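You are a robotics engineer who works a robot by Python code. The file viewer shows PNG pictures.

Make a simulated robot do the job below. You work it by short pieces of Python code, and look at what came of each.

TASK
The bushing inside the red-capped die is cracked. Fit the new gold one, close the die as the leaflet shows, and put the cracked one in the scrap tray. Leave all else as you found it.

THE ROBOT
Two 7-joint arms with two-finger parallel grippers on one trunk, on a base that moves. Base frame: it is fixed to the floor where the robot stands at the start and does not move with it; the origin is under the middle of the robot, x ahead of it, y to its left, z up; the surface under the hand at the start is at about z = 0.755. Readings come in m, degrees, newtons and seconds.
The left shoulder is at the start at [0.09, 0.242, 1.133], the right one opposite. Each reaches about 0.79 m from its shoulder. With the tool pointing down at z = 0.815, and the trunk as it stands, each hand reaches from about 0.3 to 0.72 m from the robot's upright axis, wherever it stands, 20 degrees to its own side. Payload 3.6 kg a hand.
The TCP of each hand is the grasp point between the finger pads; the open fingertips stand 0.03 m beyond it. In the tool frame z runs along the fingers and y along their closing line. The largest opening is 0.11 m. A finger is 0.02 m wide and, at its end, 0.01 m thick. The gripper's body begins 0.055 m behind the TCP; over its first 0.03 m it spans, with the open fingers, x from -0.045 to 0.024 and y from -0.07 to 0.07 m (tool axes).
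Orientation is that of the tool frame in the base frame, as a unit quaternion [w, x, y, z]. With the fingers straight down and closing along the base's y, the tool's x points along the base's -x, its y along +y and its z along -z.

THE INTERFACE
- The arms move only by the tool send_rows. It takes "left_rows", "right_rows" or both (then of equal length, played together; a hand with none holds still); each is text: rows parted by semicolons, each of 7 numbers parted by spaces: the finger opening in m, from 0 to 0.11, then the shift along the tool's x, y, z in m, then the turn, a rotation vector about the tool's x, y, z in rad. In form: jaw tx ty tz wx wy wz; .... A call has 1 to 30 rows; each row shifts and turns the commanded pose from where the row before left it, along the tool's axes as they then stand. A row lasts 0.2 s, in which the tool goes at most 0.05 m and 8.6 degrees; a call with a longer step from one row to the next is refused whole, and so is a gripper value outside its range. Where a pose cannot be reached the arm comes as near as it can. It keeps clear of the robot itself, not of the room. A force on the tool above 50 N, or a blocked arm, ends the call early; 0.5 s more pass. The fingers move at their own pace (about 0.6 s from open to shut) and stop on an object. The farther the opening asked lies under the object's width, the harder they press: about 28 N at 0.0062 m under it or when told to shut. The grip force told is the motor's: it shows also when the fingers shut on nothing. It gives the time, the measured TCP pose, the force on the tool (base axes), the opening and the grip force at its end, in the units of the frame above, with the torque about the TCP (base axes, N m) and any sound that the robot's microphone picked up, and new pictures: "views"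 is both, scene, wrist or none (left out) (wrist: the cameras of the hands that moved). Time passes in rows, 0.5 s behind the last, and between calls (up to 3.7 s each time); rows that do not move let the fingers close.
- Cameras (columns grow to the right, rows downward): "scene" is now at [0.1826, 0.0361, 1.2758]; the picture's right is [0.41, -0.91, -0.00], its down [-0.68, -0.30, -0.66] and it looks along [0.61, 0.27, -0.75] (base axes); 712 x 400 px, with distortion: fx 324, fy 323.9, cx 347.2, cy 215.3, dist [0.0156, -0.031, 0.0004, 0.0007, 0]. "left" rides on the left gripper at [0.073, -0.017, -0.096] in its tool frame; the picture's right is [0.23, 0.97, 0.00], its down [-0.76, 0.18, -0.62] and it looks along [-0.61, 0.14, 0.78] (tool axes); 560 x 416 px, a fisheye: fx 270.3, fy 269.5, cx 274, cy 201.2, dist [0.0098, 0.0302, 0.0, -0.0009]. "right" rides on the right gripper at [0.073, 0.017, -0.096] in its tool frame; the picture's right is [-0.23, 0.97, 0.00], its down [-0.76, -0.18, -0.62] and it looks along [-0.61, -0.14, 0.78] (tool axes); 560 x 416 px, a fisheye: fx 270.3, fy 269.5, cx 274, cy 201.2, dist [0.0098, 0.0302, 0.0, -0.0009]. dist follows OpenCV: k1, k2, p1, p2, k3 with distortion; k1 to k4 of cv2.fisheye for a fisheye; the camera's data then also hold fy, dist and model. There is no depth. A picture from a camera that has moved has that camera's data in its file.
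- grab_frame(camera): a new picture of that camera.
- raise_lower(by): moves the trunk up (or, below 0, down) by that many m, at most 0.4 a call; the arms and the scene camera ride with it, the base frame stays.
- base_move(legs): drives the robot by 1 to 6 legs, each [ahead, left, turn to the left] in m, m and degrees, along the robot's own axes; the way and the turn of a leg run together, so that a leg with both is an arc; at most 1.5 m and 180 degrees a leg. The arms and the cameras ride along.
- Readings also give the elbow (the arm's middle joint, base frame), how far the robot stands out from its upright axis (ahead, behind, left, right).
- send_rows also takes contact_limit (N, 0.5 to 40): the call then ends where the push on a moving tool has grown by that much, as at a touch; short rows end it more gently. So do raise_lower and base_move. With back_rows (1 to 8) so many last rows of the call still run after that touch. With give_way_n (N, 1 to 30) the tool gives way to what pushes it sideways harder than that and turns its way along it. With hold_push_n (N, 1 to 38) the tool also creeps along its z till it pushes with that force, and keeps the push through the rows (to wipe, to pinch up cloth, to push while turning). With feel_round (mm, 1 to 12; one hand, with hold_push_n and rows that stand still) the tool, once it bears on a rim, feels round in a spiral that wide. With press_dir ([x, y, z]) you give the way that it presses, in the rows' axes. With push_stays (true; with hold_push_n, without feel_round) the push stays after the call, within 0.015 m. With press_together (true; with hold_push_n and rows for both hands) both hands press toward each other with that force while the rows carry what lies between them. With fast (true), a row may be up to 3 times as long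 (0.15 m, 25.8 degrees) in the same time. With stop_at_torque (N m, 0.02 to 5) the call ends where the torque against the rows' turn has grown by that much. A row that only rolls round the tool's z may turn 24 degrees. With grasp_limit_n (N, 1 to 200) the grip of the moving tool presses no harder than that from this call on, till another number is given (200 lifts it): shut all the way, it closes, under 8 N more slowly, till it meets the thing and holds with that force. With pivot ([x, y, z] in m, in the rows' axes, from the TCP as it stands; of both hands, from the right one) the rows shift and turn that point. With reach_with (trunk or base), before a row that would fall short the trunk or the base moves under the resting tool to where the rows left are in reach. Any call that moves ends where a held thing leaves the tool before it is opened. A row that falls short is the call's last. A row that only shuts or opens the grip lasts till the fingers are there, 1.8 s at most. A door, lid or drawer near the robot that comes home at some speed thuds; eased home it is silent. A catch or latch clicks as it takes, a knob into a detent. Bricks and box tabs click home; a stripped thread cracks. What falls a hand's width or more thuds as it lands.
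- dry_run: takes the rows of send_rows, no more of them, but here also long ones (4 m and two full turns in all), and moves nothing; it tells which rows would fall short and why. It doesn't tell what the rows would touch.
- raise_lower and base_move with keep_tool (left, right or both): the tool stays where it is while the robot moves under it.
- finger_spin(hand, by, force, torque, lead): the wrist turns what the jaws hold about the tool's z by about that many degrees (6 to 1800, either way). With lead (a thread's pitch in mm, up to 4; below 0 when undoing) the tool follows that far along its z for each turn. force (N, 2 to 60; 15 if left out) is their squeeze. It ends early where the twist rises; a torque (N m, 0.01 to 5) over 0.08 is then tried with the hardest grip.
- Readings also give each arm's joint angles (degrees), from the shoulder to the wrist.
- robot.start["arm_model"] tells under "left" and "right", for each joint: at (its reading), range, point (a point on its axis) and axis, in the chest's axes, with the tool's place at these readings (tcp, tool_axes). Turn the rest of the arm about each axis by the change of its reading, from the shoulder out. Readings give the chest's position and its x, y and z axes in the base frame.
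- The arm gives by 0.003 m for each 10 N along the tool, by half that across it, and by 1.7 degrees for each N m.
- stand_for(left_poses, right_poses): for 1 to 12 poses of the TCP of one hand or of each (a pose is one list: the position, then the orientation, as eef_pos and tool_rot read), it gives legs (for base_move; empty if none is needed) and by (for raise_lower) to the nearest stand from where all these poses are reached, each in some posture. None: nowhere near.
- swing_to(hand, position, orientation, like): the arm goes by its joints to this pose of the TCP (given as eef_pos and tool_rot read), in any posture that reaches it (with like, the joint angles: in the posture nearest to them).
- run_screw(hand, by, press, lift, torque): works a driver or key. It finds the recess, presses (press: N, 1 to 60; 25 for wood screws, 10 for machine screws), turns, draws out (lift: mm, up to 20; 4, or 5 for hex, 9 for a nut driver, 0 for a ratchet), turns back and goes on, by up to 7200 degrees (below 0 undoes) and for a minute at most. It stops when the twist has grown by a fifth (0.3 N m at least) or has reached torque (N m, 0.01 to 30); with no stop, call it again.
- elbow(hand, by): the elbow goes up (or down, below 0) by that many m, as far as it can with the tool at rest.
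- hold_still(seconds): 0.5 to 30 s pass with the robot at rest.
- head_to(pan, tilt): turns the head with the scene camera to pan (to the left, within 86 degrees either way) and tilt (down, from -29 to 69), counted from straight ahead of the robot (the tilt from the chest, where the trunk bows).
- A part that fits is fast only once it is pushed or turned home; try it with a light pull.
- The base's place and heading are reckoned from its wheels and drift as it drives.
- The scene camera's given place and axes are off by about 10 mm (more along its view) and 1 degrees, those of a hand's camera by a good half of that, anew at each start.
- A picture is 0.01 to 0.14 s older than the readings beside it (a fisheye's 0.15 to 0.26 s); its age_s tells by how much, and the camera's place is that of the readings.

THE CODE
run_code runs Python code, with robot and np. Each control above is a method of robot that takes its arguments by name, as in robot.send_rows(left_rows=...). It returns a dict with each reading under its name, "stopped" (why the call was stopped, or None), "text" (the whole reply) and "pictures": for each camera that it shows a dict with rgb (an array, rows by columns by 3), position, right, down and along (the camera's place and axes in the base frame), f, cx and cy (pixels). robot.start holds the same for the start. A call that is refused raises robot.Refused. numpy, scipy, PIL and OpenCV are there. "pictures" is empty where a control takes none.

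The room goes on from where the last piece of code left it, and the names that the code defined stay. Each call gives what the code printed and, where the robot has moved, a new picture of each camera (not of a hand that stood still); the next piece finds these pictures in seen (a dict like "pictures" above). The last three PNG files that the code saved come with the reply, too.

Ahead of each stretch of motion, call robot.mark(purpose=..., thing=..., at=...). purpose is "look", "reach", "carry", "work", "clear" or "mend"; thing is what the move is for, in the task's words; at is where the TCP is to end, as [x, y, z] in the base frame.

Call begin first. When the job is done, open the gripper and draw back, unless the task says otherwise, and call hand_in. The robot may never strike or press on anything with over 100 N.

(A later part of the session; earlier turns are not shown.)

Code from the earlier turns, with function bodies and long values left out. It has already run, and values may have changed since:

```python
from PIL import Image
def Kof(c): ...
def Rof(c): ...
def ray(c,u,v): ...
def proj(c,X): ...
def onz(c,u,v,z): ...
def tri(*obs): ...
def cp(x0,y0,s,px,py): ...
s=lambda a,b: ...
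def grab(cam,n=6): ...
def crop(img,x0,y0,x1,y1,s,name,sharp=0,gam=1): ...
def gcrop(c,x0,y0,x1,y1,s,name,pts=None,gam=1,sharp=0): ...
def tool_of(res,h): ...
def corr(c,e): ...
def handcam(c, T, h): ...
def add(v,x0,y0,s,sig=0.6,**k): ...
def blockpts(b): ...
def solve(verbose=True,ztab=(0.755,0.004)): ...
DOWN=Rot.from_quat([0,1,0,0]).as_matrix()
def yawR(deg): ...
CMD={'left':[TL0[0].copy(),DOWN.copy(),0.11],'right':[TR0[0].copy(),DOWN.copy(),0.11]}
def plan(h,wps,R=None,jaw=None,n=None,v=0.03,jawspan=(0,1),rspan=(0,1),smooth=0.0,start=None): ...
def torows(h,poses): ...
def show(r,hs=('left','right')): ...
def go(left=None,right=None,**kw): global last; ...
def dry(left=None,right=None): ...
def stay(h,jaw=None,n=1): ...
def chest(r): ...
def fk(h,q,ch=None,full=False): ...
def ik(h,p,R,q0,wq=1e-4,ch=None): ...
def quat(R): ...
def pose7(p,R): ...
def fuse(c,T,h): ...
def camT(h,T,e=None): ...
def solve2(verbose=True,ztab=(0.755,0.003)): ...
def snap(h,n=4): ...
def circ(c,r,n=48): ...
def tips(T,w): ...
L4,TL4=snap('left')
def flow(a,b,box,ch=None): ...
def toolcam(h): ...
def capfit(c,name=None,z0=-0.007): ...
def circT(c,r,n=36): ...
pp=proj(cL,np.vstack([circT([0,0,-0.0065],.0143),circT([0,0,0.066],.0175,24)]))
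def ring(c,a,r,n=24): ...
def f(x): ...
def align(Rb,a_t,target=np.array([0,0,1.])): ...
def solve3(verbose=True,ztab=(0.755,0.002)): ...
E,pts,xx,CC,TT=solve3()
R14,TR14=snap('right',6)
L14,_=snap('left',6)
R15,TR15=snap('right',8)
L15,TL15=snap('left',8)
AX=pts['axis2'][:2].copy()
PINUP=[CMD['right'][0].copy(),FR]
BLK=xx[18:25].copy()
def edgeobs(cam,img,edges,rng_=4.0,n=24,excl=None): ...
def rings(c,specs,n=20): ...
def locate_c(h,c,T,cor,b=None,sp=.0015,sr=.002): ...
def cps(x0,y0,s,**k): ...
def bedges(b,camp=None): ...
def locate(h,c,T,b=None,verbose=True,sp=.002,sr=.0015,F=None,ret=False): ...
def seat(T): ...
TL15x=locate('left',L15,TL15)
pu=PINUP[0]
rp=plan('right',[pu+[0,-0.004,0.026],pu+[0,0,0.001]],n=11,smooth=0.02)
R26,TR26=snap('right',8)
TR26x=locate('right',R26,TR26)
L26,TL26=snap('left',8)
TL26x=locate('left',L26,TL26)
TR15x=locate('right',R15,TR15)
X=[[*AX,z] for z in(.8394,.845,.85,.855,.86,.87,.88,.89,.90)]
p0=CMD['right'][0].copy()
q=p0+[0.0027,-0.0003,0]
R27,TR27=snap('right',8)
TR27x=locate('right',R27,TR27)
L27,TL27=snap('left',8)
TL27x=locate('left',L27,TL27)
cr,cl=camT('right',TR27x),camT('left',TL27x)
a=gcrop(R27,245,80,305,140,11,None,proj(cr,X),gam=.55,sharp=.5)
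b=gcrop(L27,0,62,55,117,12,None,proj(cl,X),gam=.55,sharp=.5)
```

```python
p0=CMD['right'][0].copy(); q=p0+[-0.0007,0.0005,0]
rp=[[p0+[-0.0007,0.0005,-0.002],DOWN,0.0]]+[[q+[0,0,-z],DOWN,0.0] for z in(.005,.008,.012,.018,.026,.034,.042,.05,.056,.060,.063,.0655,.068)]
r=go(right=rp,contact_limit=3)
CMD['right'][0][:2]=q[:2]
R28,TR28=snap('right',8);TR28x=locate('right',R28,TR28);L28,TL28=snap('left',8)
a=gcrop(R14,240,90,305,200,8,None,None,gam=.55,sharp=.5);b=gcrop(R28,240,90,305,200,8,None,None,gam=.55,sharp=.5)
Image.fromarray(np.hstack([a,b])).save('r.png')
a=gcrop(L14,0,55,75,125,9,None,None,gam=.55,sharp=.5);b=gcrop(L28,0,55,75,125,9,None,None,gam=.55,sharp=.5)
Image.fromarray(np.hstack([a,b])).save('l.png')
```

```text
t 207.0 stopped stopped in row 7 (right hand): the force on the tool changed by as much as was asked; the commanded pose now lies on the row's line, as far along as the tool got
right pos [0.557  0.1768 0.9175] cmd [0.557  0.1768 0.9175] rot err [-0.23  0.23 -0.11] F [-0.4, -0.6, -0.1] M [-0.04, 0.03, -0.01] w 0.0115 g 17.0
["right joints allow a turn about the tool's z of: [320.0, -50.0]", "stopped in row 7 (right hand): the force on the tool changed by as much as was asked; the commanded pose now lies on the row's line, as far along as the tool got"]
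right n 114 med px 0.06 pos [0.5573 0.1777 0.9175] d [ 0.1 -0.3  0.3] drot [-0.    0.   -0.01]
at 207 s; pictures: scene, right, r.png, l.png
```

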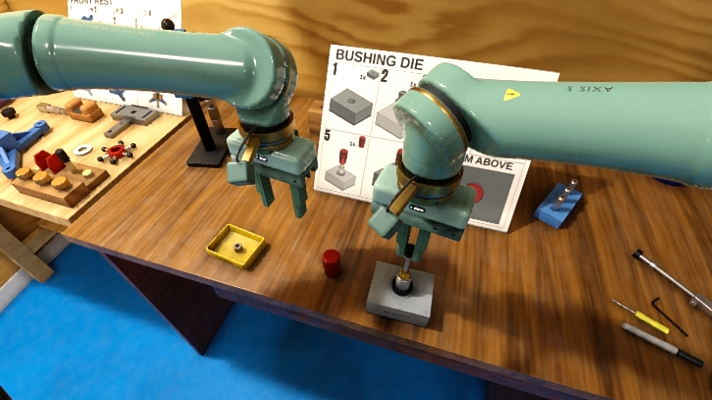

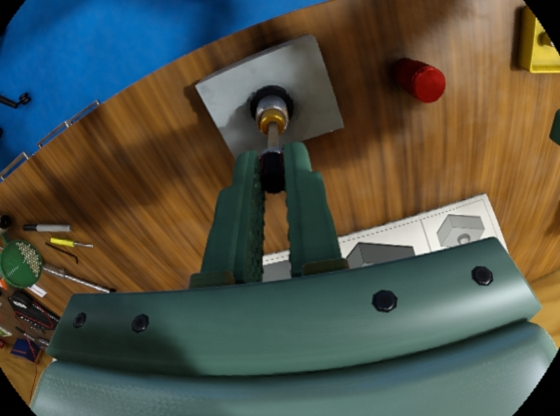

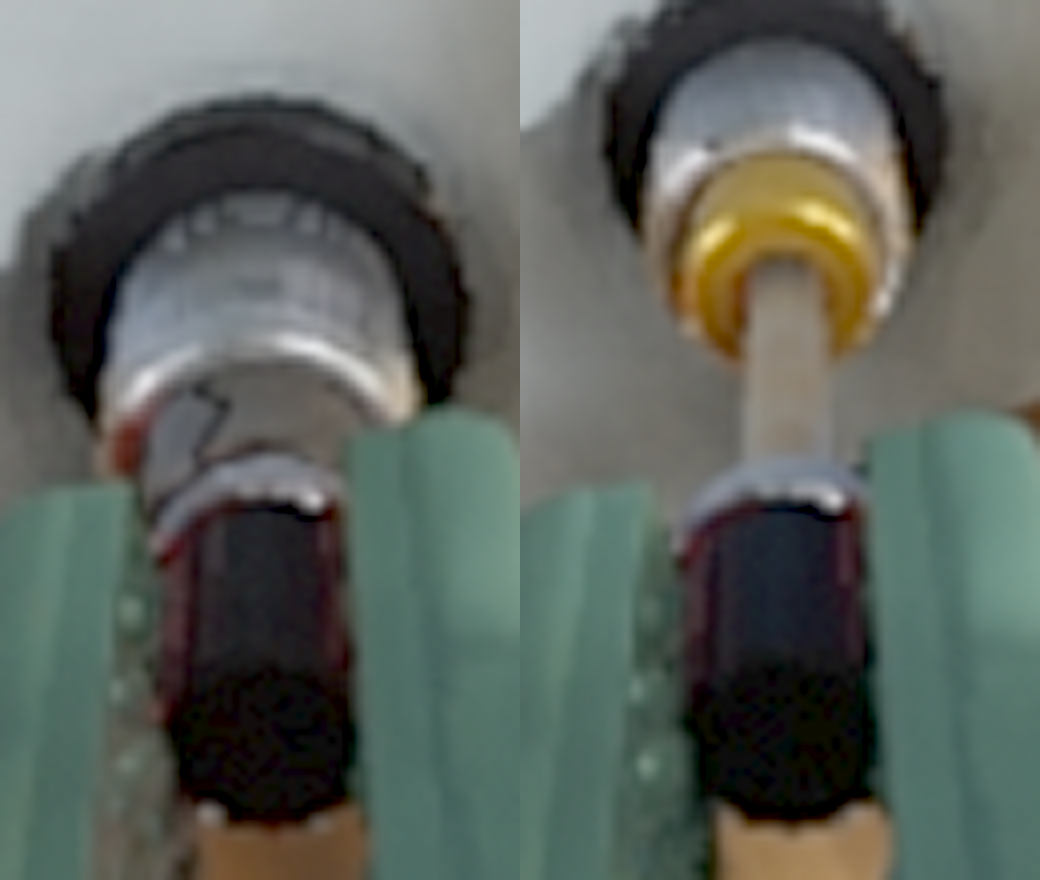

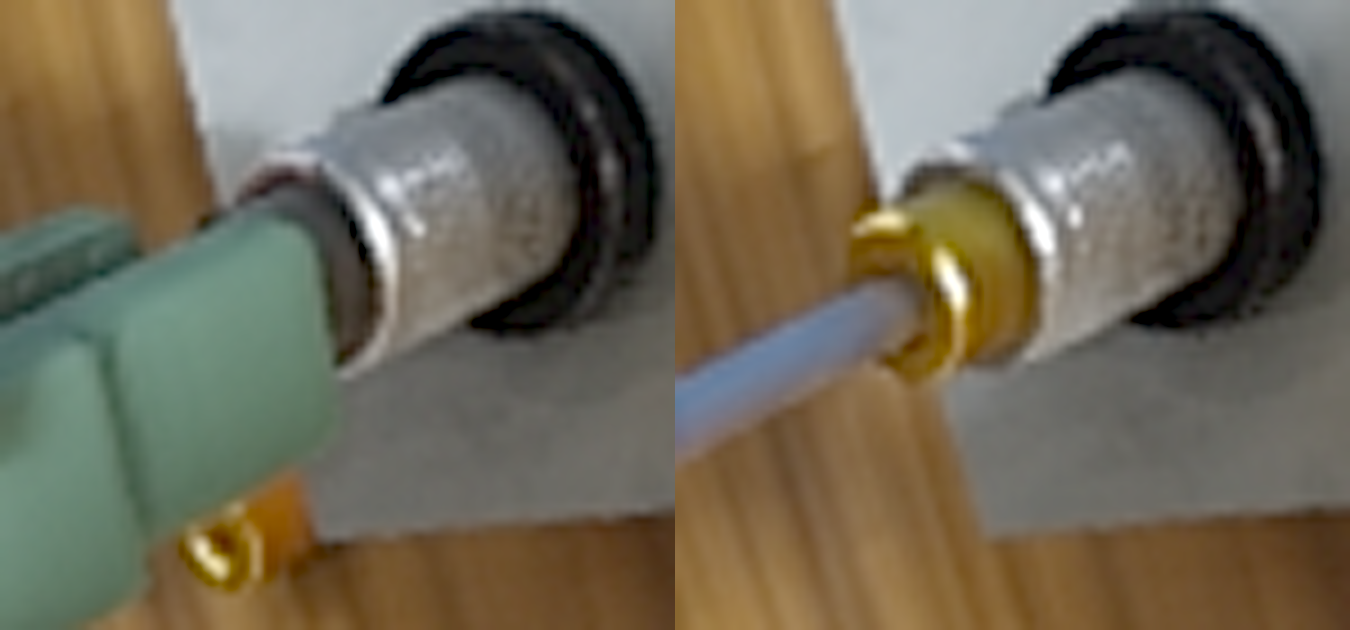

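```python
p0=CMD['right'][0].copy(); q=p0+[-0.0011,-0.0004,0]
rp=[[q+[0,0,0.0005],DOWN,0.0]]+[[q+[0,0,-z],DOWN,0.0] for z in(.001,.003,.006,.011,.018,.025,.032,.037,.040,.0425,.045,.047)]
r=go(right=rp,contact_limit=3)
CMD['right'][0][:2]=q[:2]
R29,TR29=snap('right',8);TR29x=locate('right',R29,TR29);L29,TL29=snap('left',8)
a=gcrop(R14,240,90,305,200,8,None,None,gam=.55,sharp=.5);b=gcrop(R29,240,90,305,200,8,None,None,gam=.55,sharp=.5)
Image.fromarray(np.hstack([a,b])).save('r.png')
a=gcrop(L14,0,55,75,125,9,None,None,gam=.55,sharp=.5);b=gcrop(L29,0,55,75,125,9,None,None,gam=.55,sharp=.5)
Image.fromarray(np.hstack([a,b])).save('l.png')
```

```text
t 210.2 stopped stopped in row 13 (right hand): the force on the tool changed by as much as was asked; the commanded pose now lies on the row's line, as far along as the tool got
right pos [0.555  0.1769 0.8755] cmd [0.555  0.1769 0.8755] rot err [-0.11  0.   -0.11] F [1.9, 0.7, -0.6] M [0.04, -0.06, 0.01] w 0.0115 g 17.4
["right joints allow a turn about the tool's z of: [320.0, -50.0]", "stopped in row 13 (right hand): the force on the tool changed by as much as was asked; the commanded pose now lies on the row's line, as far along as the tool got"]
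right n 106 med px 0.06 pos [0.5553 0.1765 0.8753] d [-0.3  0.5  0.3] drot [ 0.02  0.01 -0.06]
at 210 s; pictures: scene, right, r.png, l.png
```

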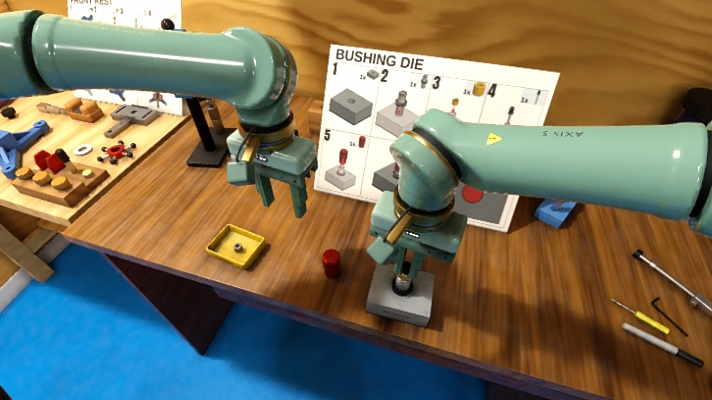

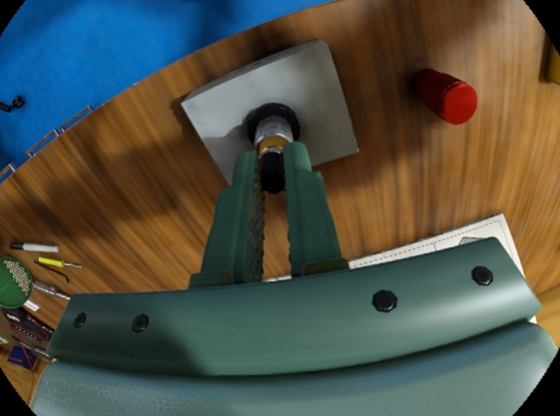

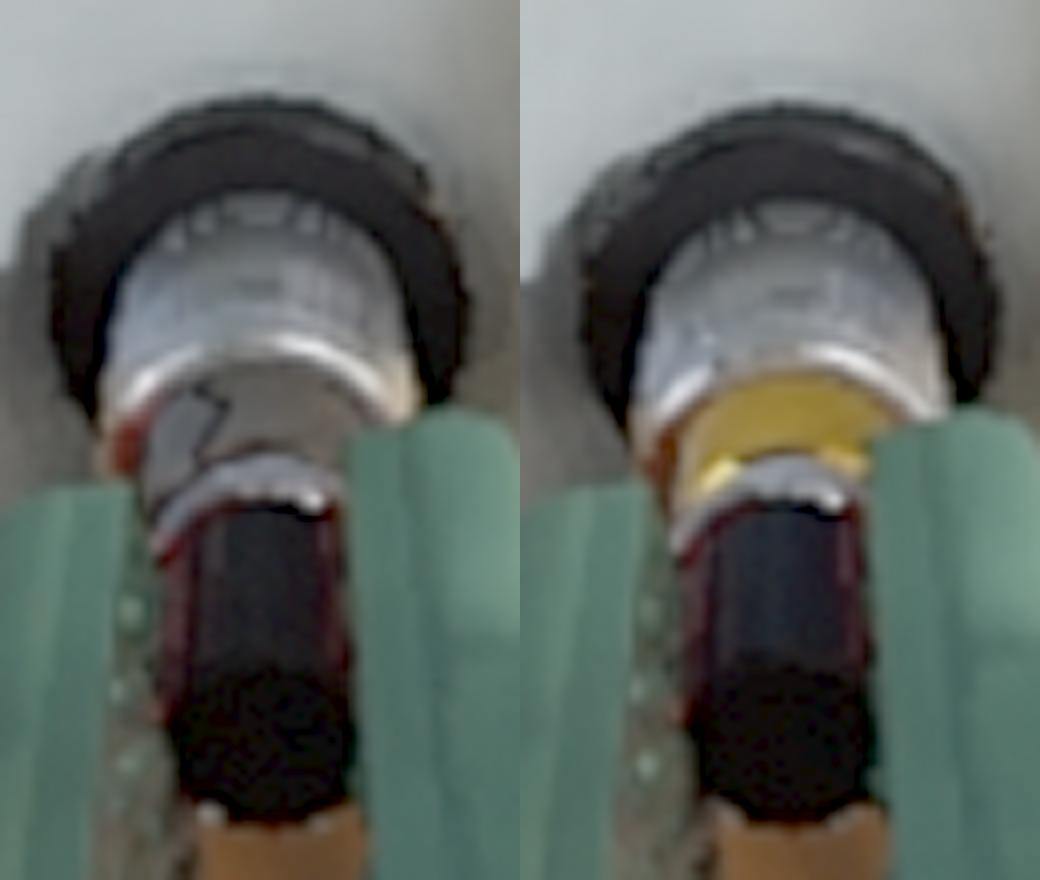

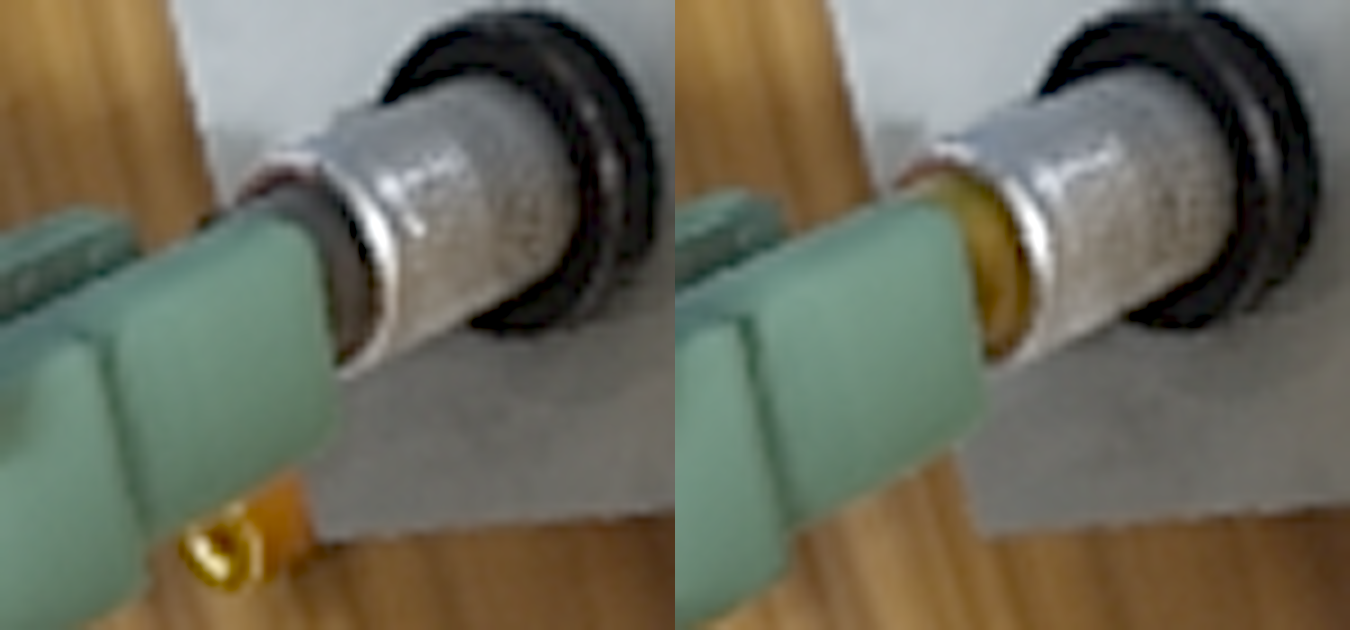

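```python
robot.mark(purpose="clear",thing="pin of the die",at=[0.505,-0.035,0.955])
p0=CMD['right'][0].copy()
rp=[[p0.copy(),DOWN,0.02],[p0.copy(),DOWN,0.03]]
rp+=plan('right',[p0+[0,0,0.06],[0.505,-0.035,0.955]],jaw=0.04,n=10,smooth=0.025,start=rp[-1])
r=go(right=rp)
robot.mark(purpose="reach",thing="red cap of the die",at=[0.5572,0.3063,0.80])
r=go(left=plan('left',[[0.558,0.3063,0.895],[0.558,0.3063,0.852]],n=6,smooth=0.03),grasp_limit_n=25)
L30,TL30=snap('left',8);TL30x=locate('left',L30,TL30);R30,TR30=snap('right',8);TR30x=locate('right',R30,TR30)
cl=camT('left',TL30x)
gcrop(L30,240,100,335,205,9,'l.png',proj(cl,rings(pts['capd'],[(.8055,.0138),(.7555,.0135)],24)),gam=.55,sharp=.5)
gcrop(L30,0,10,180,185,6,'l2.png',proj(cl,list(blockpts(BLK).values())),gam=.55,sharp=.5)
```

```text
t 213.7 stopped None
right pos [ 0.5034 -0.0345  0.9559] cmd [ 0.505 -0.035  0.955] rot err [ 0.11  0.34 -0.23] F [1.0, 0.4, -0.7] M [-0.02, -0.02, -0.03] w 0.0395 g 0.0
["right joints allow a turn about the tool's z of: [330.0, -50.0]"]
t 215.3 stopped None
left pos [0.5569 0.3066 0.8487] cmd [0.558  0.3063 0.852 ] rot err [ 0.   -0.23  0.  ] F [1.0, 0.2, -0.6] M [-0.02, 0.0, -0.01] w 0.0497 g 0.0
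["left joints allow a turn about the tool's z of: [270.0, -80.0]"]
left n 103 med px 0.11 pos [0.5585 0.3048 0.8527] d [ 0.5 -1.5  3.6] drot [0.03 0.   0.09]
right n 123 med px 0.11 pos [ 0.505  -0.0321  0.9532] d [ 1.9  2.8 -2.2] drot [ 0.02 -0.   -0.02]
at 215 s; pictures: scene, right, left, l.png, l2.png
```

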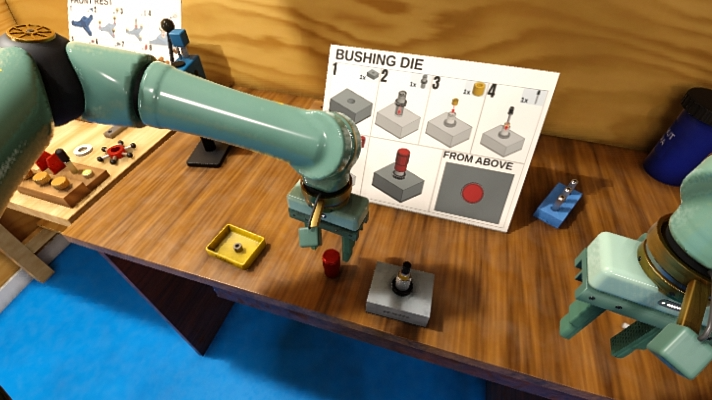

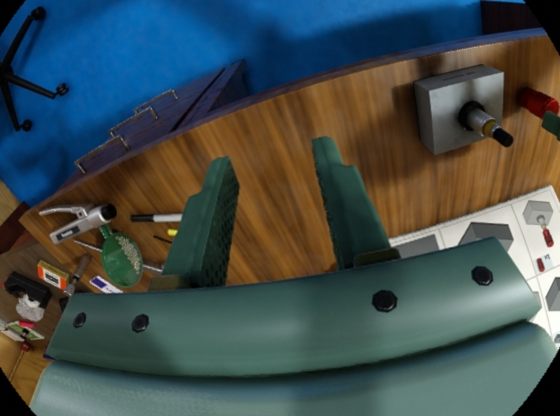

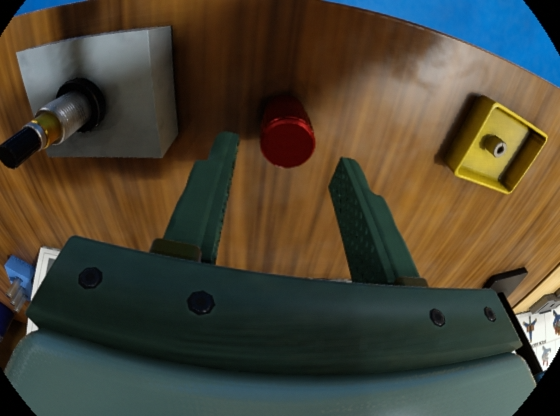

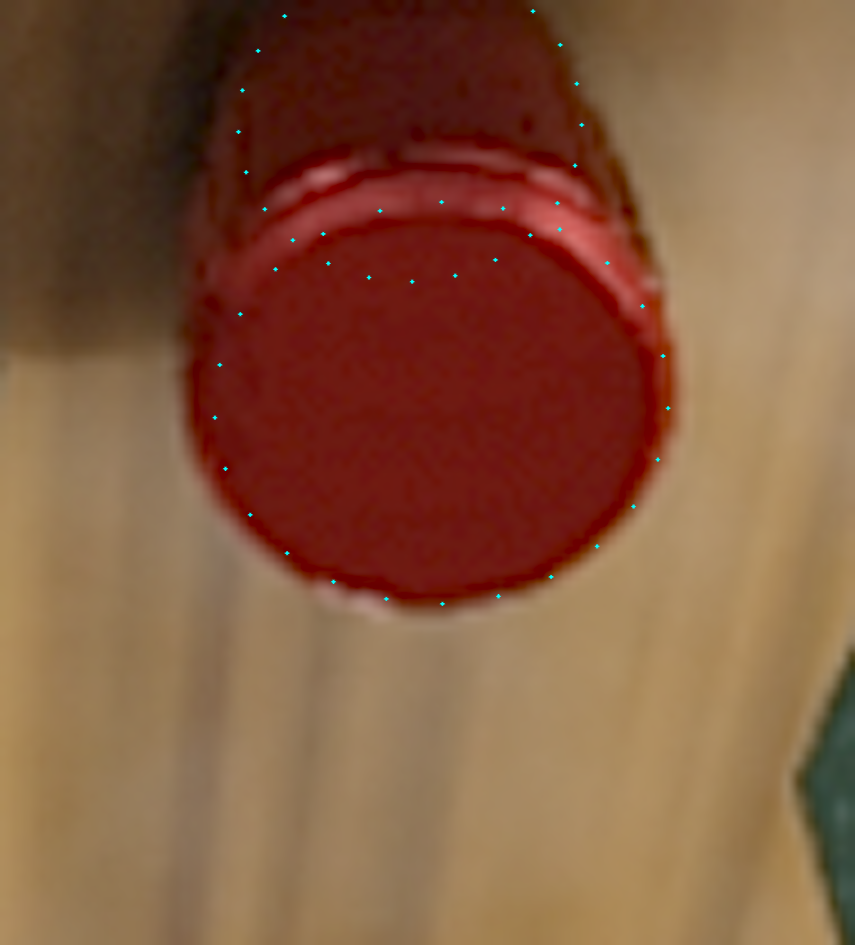

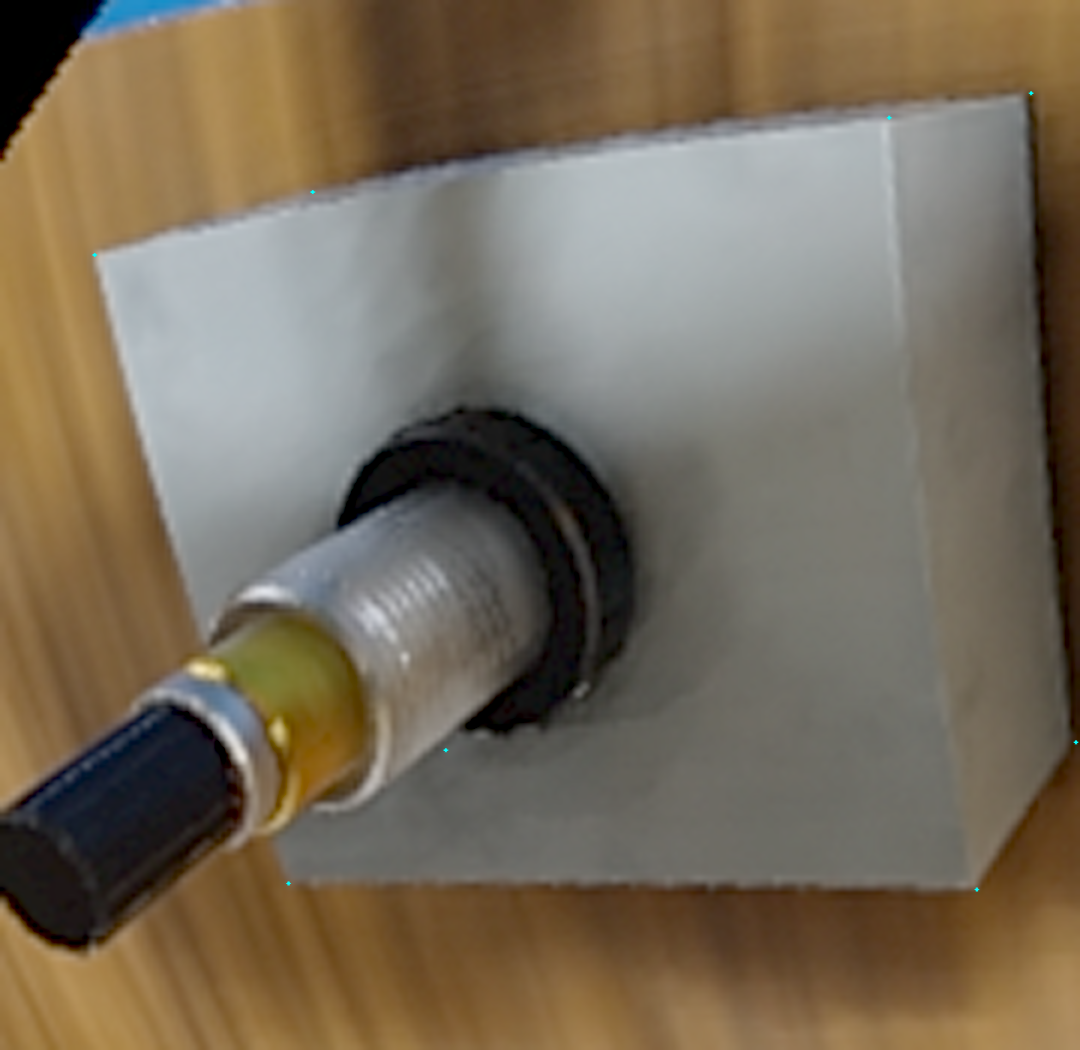

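```python
tg=CMD['left'][0]+[-0.0010,0.0008,-0.053]
pl=plan('left',[tg],jaw=0.040,n=5)+[[tg.copy(),DOWN,0.038],[tg.copy(),DOWN,0.0]]+[[tg.copy(),DOWN,0.0]]*2
r=go(left=pl)
L31,TL31=snap('left',8)
a=gcrop(L4,235,95,345,245,6,None,pp,gam=.5,sharp=.5);b=gcrop(L31,235,95,345,245,6,None,pp,gam=.5,sharp=.5)
Image.fromarray(np.hstack([a,b])).save('cmp.png')
```

```text
t 218.0 stopped None
left pos [0.5567 0.3066 0.797 ] cmd [0.557  0.3071 0.799 ] rot err [ 0.11 -0.23 -0.11] F [1.4, 0.2, 1.4] M [-0.01, -0.03, -0.02] w 0.0293 g 25.2
["left joints allow a turn about the tool's z of: [260.0, -80.0]"]
at 218 s; pictures: scene, left, cmp.png
```

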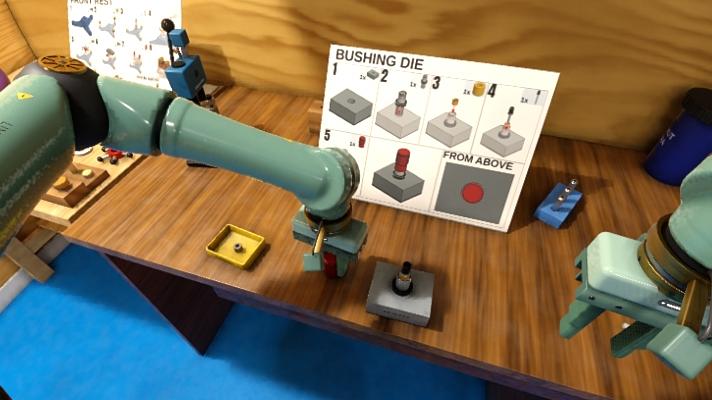

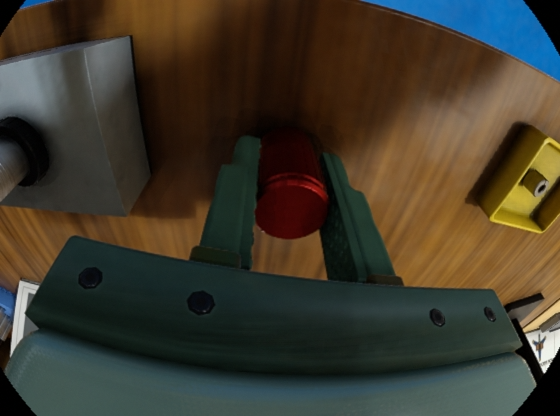

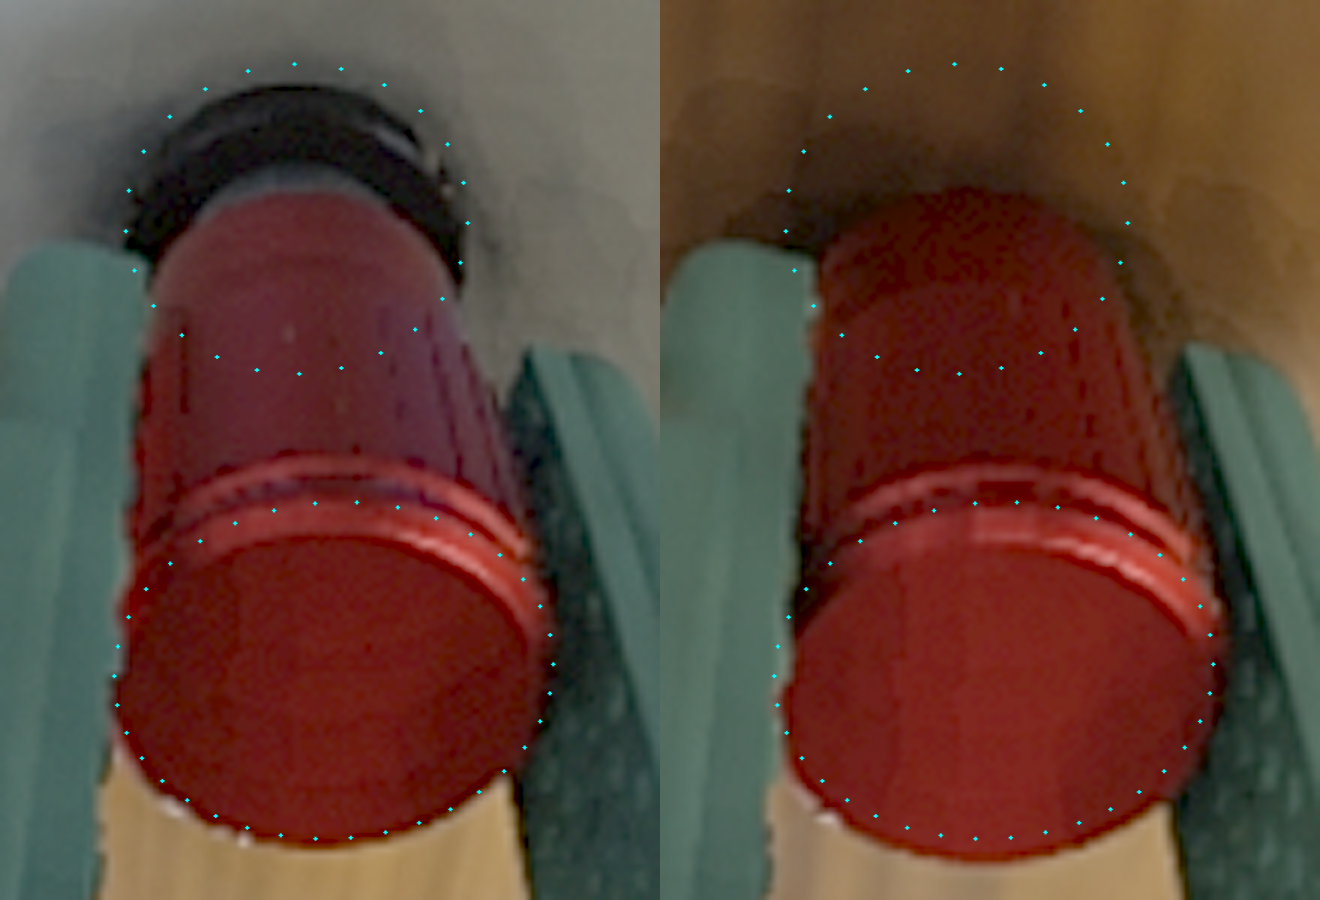

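```python
robot.mark(purpose="carry",thing="red cap of the die",at=[0.556,0.1768,0.869])
p0=CMD['left'][0].copy()
pl=plan('left',[[p0[0],p0[1]-0.005,0.925],[0.5562,0.182,0.935],[0.5560,0.1775,0.912]],n=13,smooth=0.03)
print(np.array([q[0] for q in pl])); r=go(left=pl)
L32,TL32=snap('left',8);TL32x=locate('left',L32,TL32);R32,TR32=snap('right',8);TR32x=locate('right',R32,TR32)
TL4x=locate('left',L4,TL4,b=xx[18:25])
cl,cr=camT('left',TL32x),camT('right',TR32x)
def capmodel(T,xo=0,yo=0,zt=-.007,n=16): return T[0]+np.vstack([circT([xo,yo,zt],.0138,n),circT([xo,yo,zt+.0506],.0135,n)])@T[1].T
gcrop(L32,235,75,345,245,6,'l.png',proj(cl,np.vstack([capmodel(TL32x),rings(AX,[(.8305,.0105)])])),gam=.5,sharp=.5)
gcrop(R32,450,90,560,200,10,'r.png',proj(cr,np.vstack([capmodel(TL32x),rings(AX,[(.8305,.0105),(.861,.006)],12)])),gam=.55,sharp=.5)
```

```text
[[0.557  0.3068 0.8068]
 [0.557  0.3063 0.82  ]
 [0.557  0.3055 0.8382]
 [0.557  0.3047 0.8606]
 [0.557  0.3036 0.8862]
 [0.557  0.3016 0.9137]
 [0.5568 0.2792 0.9269]
 [0.5567 0.2516 0.9292]
 [0.5565 0.2261 0.9313]
 [0.5563 0.2037 0.9332]
 [0.5562 0.186  0.9306]
 [0.5561 0.1793 0.9196]
 [0.556  0.1775 0.912 ]]
t 221.0 stopped None
left pos [0.5554 0.1779 0.9092] cmd [0.556  0.1775 0.912 ] rot err [ 0.   -0.23  0.  ] F [-0.2, 0.1, 0.0] M [0.01, -0.01, 0.0] w 0.0293 g 25.5
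["left joints allow a turn about the tool's z of: [310.0, -100.0]"]
left n 95 med px 0.12 pos [0.5565 0.1783 0.9131] d [0.6 1.  3.1] drot [ 0.    0.   -0.02]
right n 123 med px 0.06 pos [ 0.5036 -0.0337  0.9553] d [ 0.4  1.  -0.1] drot [-0.03 -0.    0.02]
left n 91 med px 0.1 pos [0.5556 0.1765 0.8625] d [-0.4 -0.   0.4] drot [ 0.   -0.01  0.02]
at 221 s; pictures: scene, left, l.png, r.png
```

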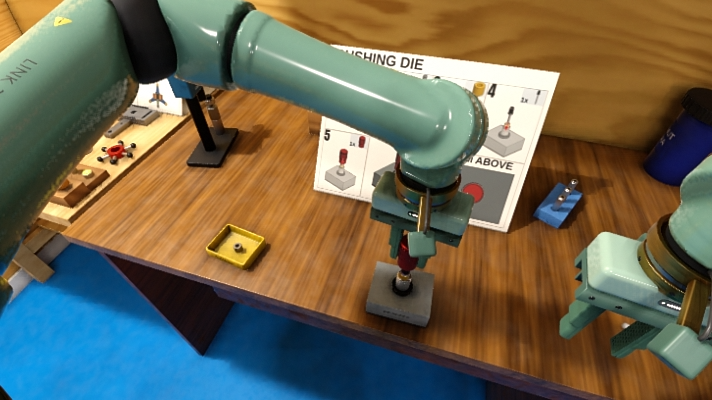

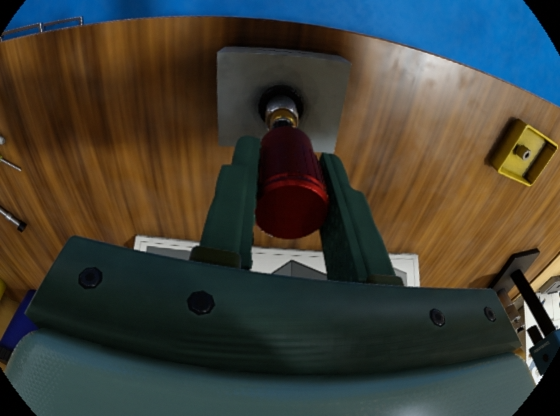

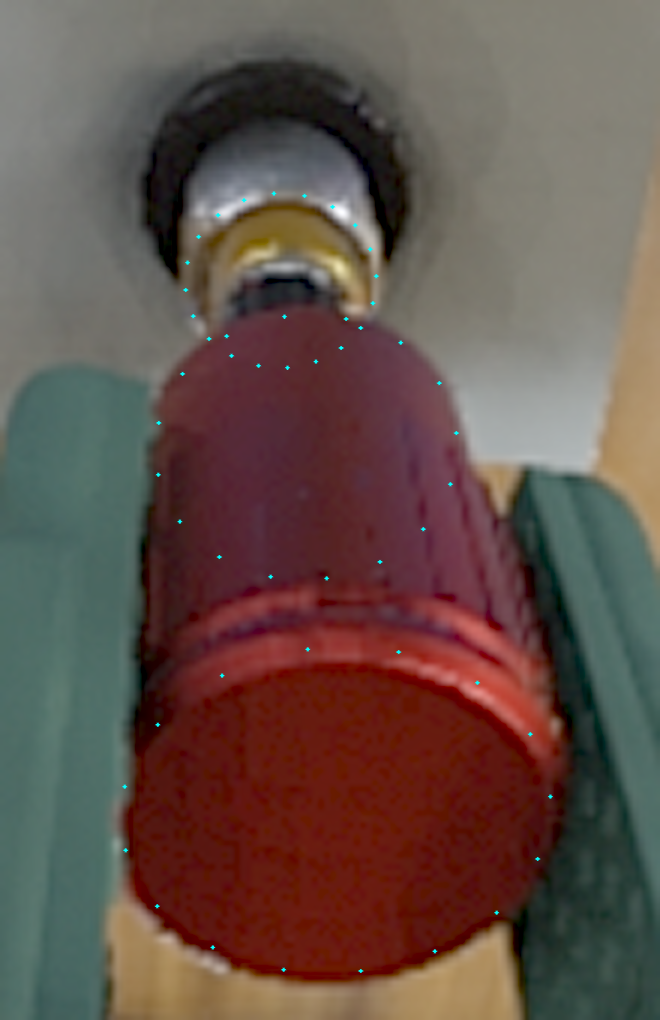

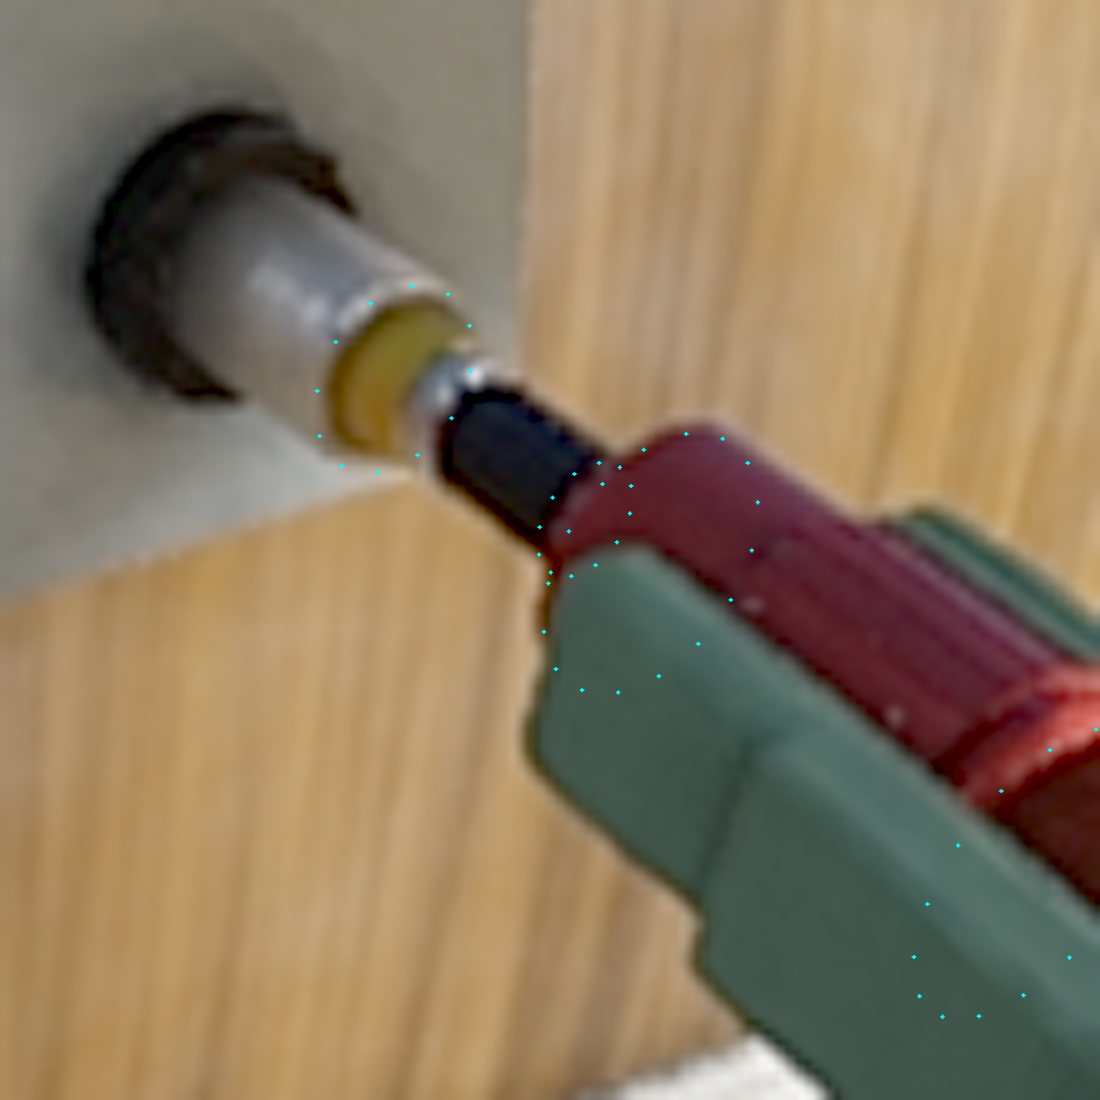

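```python
p0=CMD['left'][0].copy(); q=p0+[-0.0006,-0.0011,0]
lp=[[q+[0,0,-z],DOWN,0.0] for z in(.004,.011,.019,.027,.033,.037,.040,.043,.046,.049)]
r=go(left=lp,contact_limit=4)
CMD['left'][0][:2]=q[:2]
L33,TL33=snap('left',8);TL33x=locate('left',L33,TL33);R33,TR33=snap('right',8);TR33x=locate('right',R33,TR33)
cl,cr=camT('left',TL33x),camT('right',TR33x)
a=gcrop(L4,235,95,345,245,6,None,None,gam=.5,sharp=.5);b=gcrop(L33,235,95,345,245,6,None,proj(cl,np.vstack([rings(AX,[(.8305,.0135)])])),gam=.5,sharp=.5)
Image.fromarray(np.hstack([a,b])).save('cmp.png')
gcrop(R33,450,90,540,170,12,'r.png',proj(cr,np.vstack([rings(AX,[(.8305,.0135),(.8166,.0135)],16)])),gam=.55,sharp=.5)
```

```text
t 223.7 stopped stopped in row 9 (left hand): the force on the tool changed by as much as was asked; the commanded pose now lies on the row's line, as far along as the tool got
left pos [0.5566 0.1768 0.8683] cmd [0.5566 0.1768 0.8683] rot err [ 0.   -0.34  0.  ] F [1.6, 1.0, -1.8] M [0.09, 0.03, 0.02] w 0.0293 g 24.8
["left joints allow a turn about the tool's z of: [310.0, -90.0]", "stopped in row 9 (left hand): the force on the tool changed by as much as was asked; the commanded pose now lies on the row's line, as far along as the tool got"]
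left n 93 med px 0.16 pos [0.5562 0.1773 0.8691] d [-0.2 -0.1  0.4] drot [-0.   -0.02  0.06]
right n 109 med px 0.06 pos [ 0.5035 -0.034   0.956 ] d [0.1 0.7 0.7] drot [-0.02 -0.02  0.02]
at 224 s; pictures: scene, left, cmp.png, r.png
```

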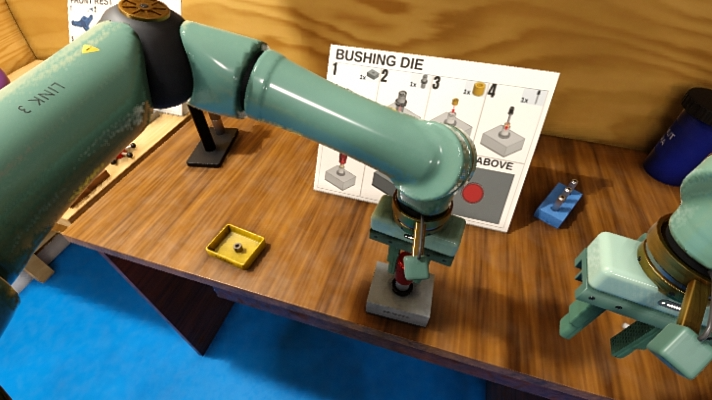

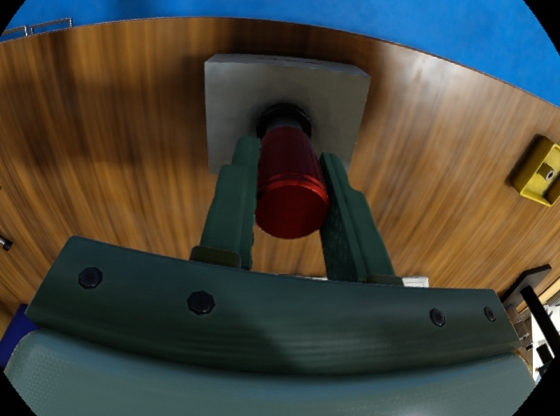

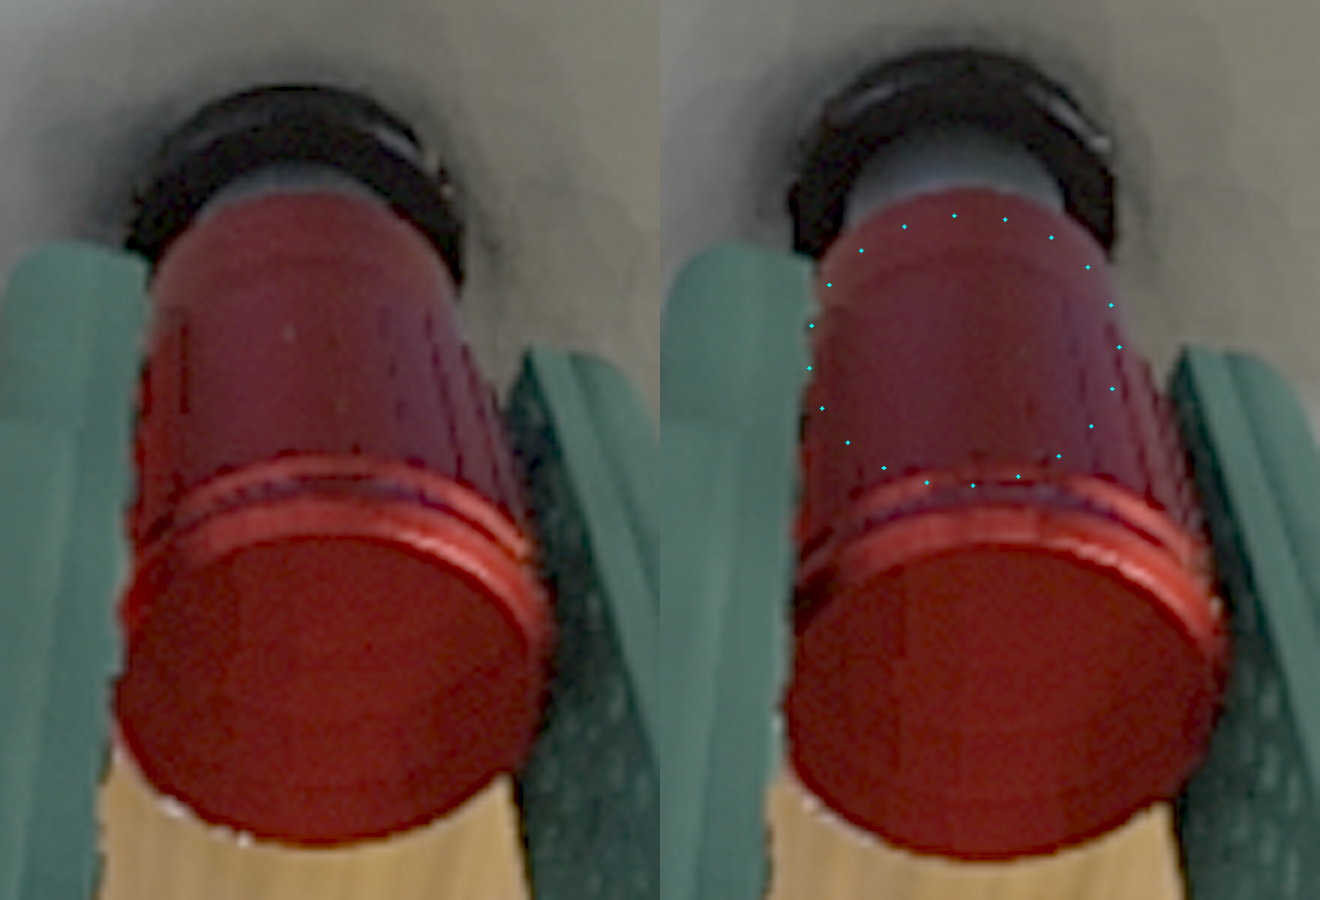

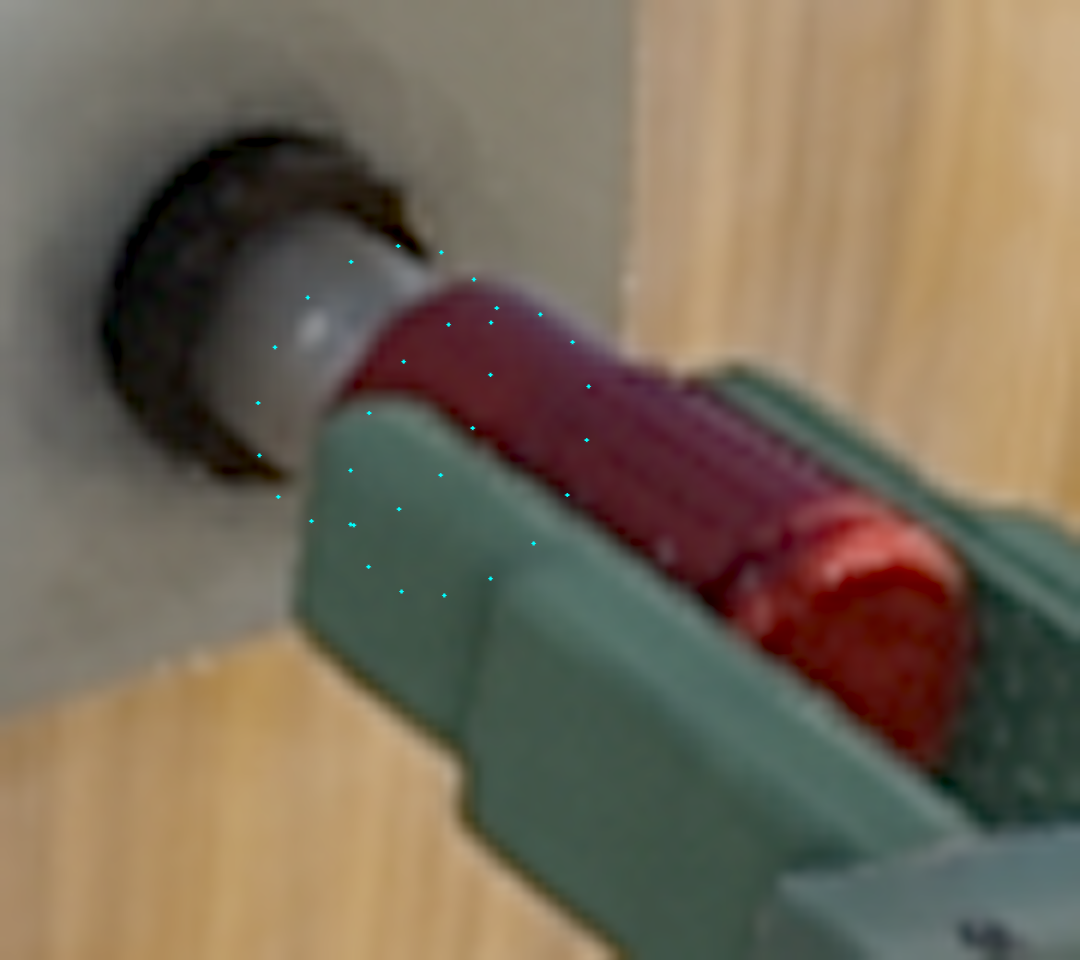

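```python
robot.mark(purpose="work",thing="red cap of the die",at=[0.556,0.177,0.862])
p0=CMD['left'][0].copy()
ang=np.cumsum([6,12,18,20,20,20,20,18,12,4])
lp=[[p0.copy(),DOWN,0.0]]*2+[[p0.copy(),yawR(-a),0.0] for a in ang]
dry(left=lp)
r=go(left=lp,hold_push_n=4,stop_at_torque=0.2)
print(r['left_joint angles'])
L34,TL34=snap('left',8);TL34x=locate('left',L34,TL34);R34,TR34=snap('right',8)
a=gcrop(R33,450,90,540,170,8,None,gam=.55,sharp=.5);b=gcrop(R34,450,90,540,170,8,None,gam=.55,sharp=.5)
Image.fromarray(np.hstack([a,b])).save('r.png')
```

```text
every row is in reach
t 226.4 stopped None
left pos [0.5566 0.1772 0.8678] cmd [0.5566 0.1772 0.8678] rot err [ 0.03 -0.11  0.27] F [4.5, 2.6, 3.6] M [-0.04, 0.24, 0.0] w 0.0293 g 24.9
["left joints allow a turn about the tool's z of: [140.0, -240.0]"]
[90.1, 23.9, -91.5, 102.5, 111.6, -104.5, -37.9]
left n 54 med px 0.52 pos [0.5539 0.1756 0.8656] d [-3.1 -1.  -2.6] drot [-0.    0.01  0.09]
at 226 s; pictures: scene, left, r.png
```

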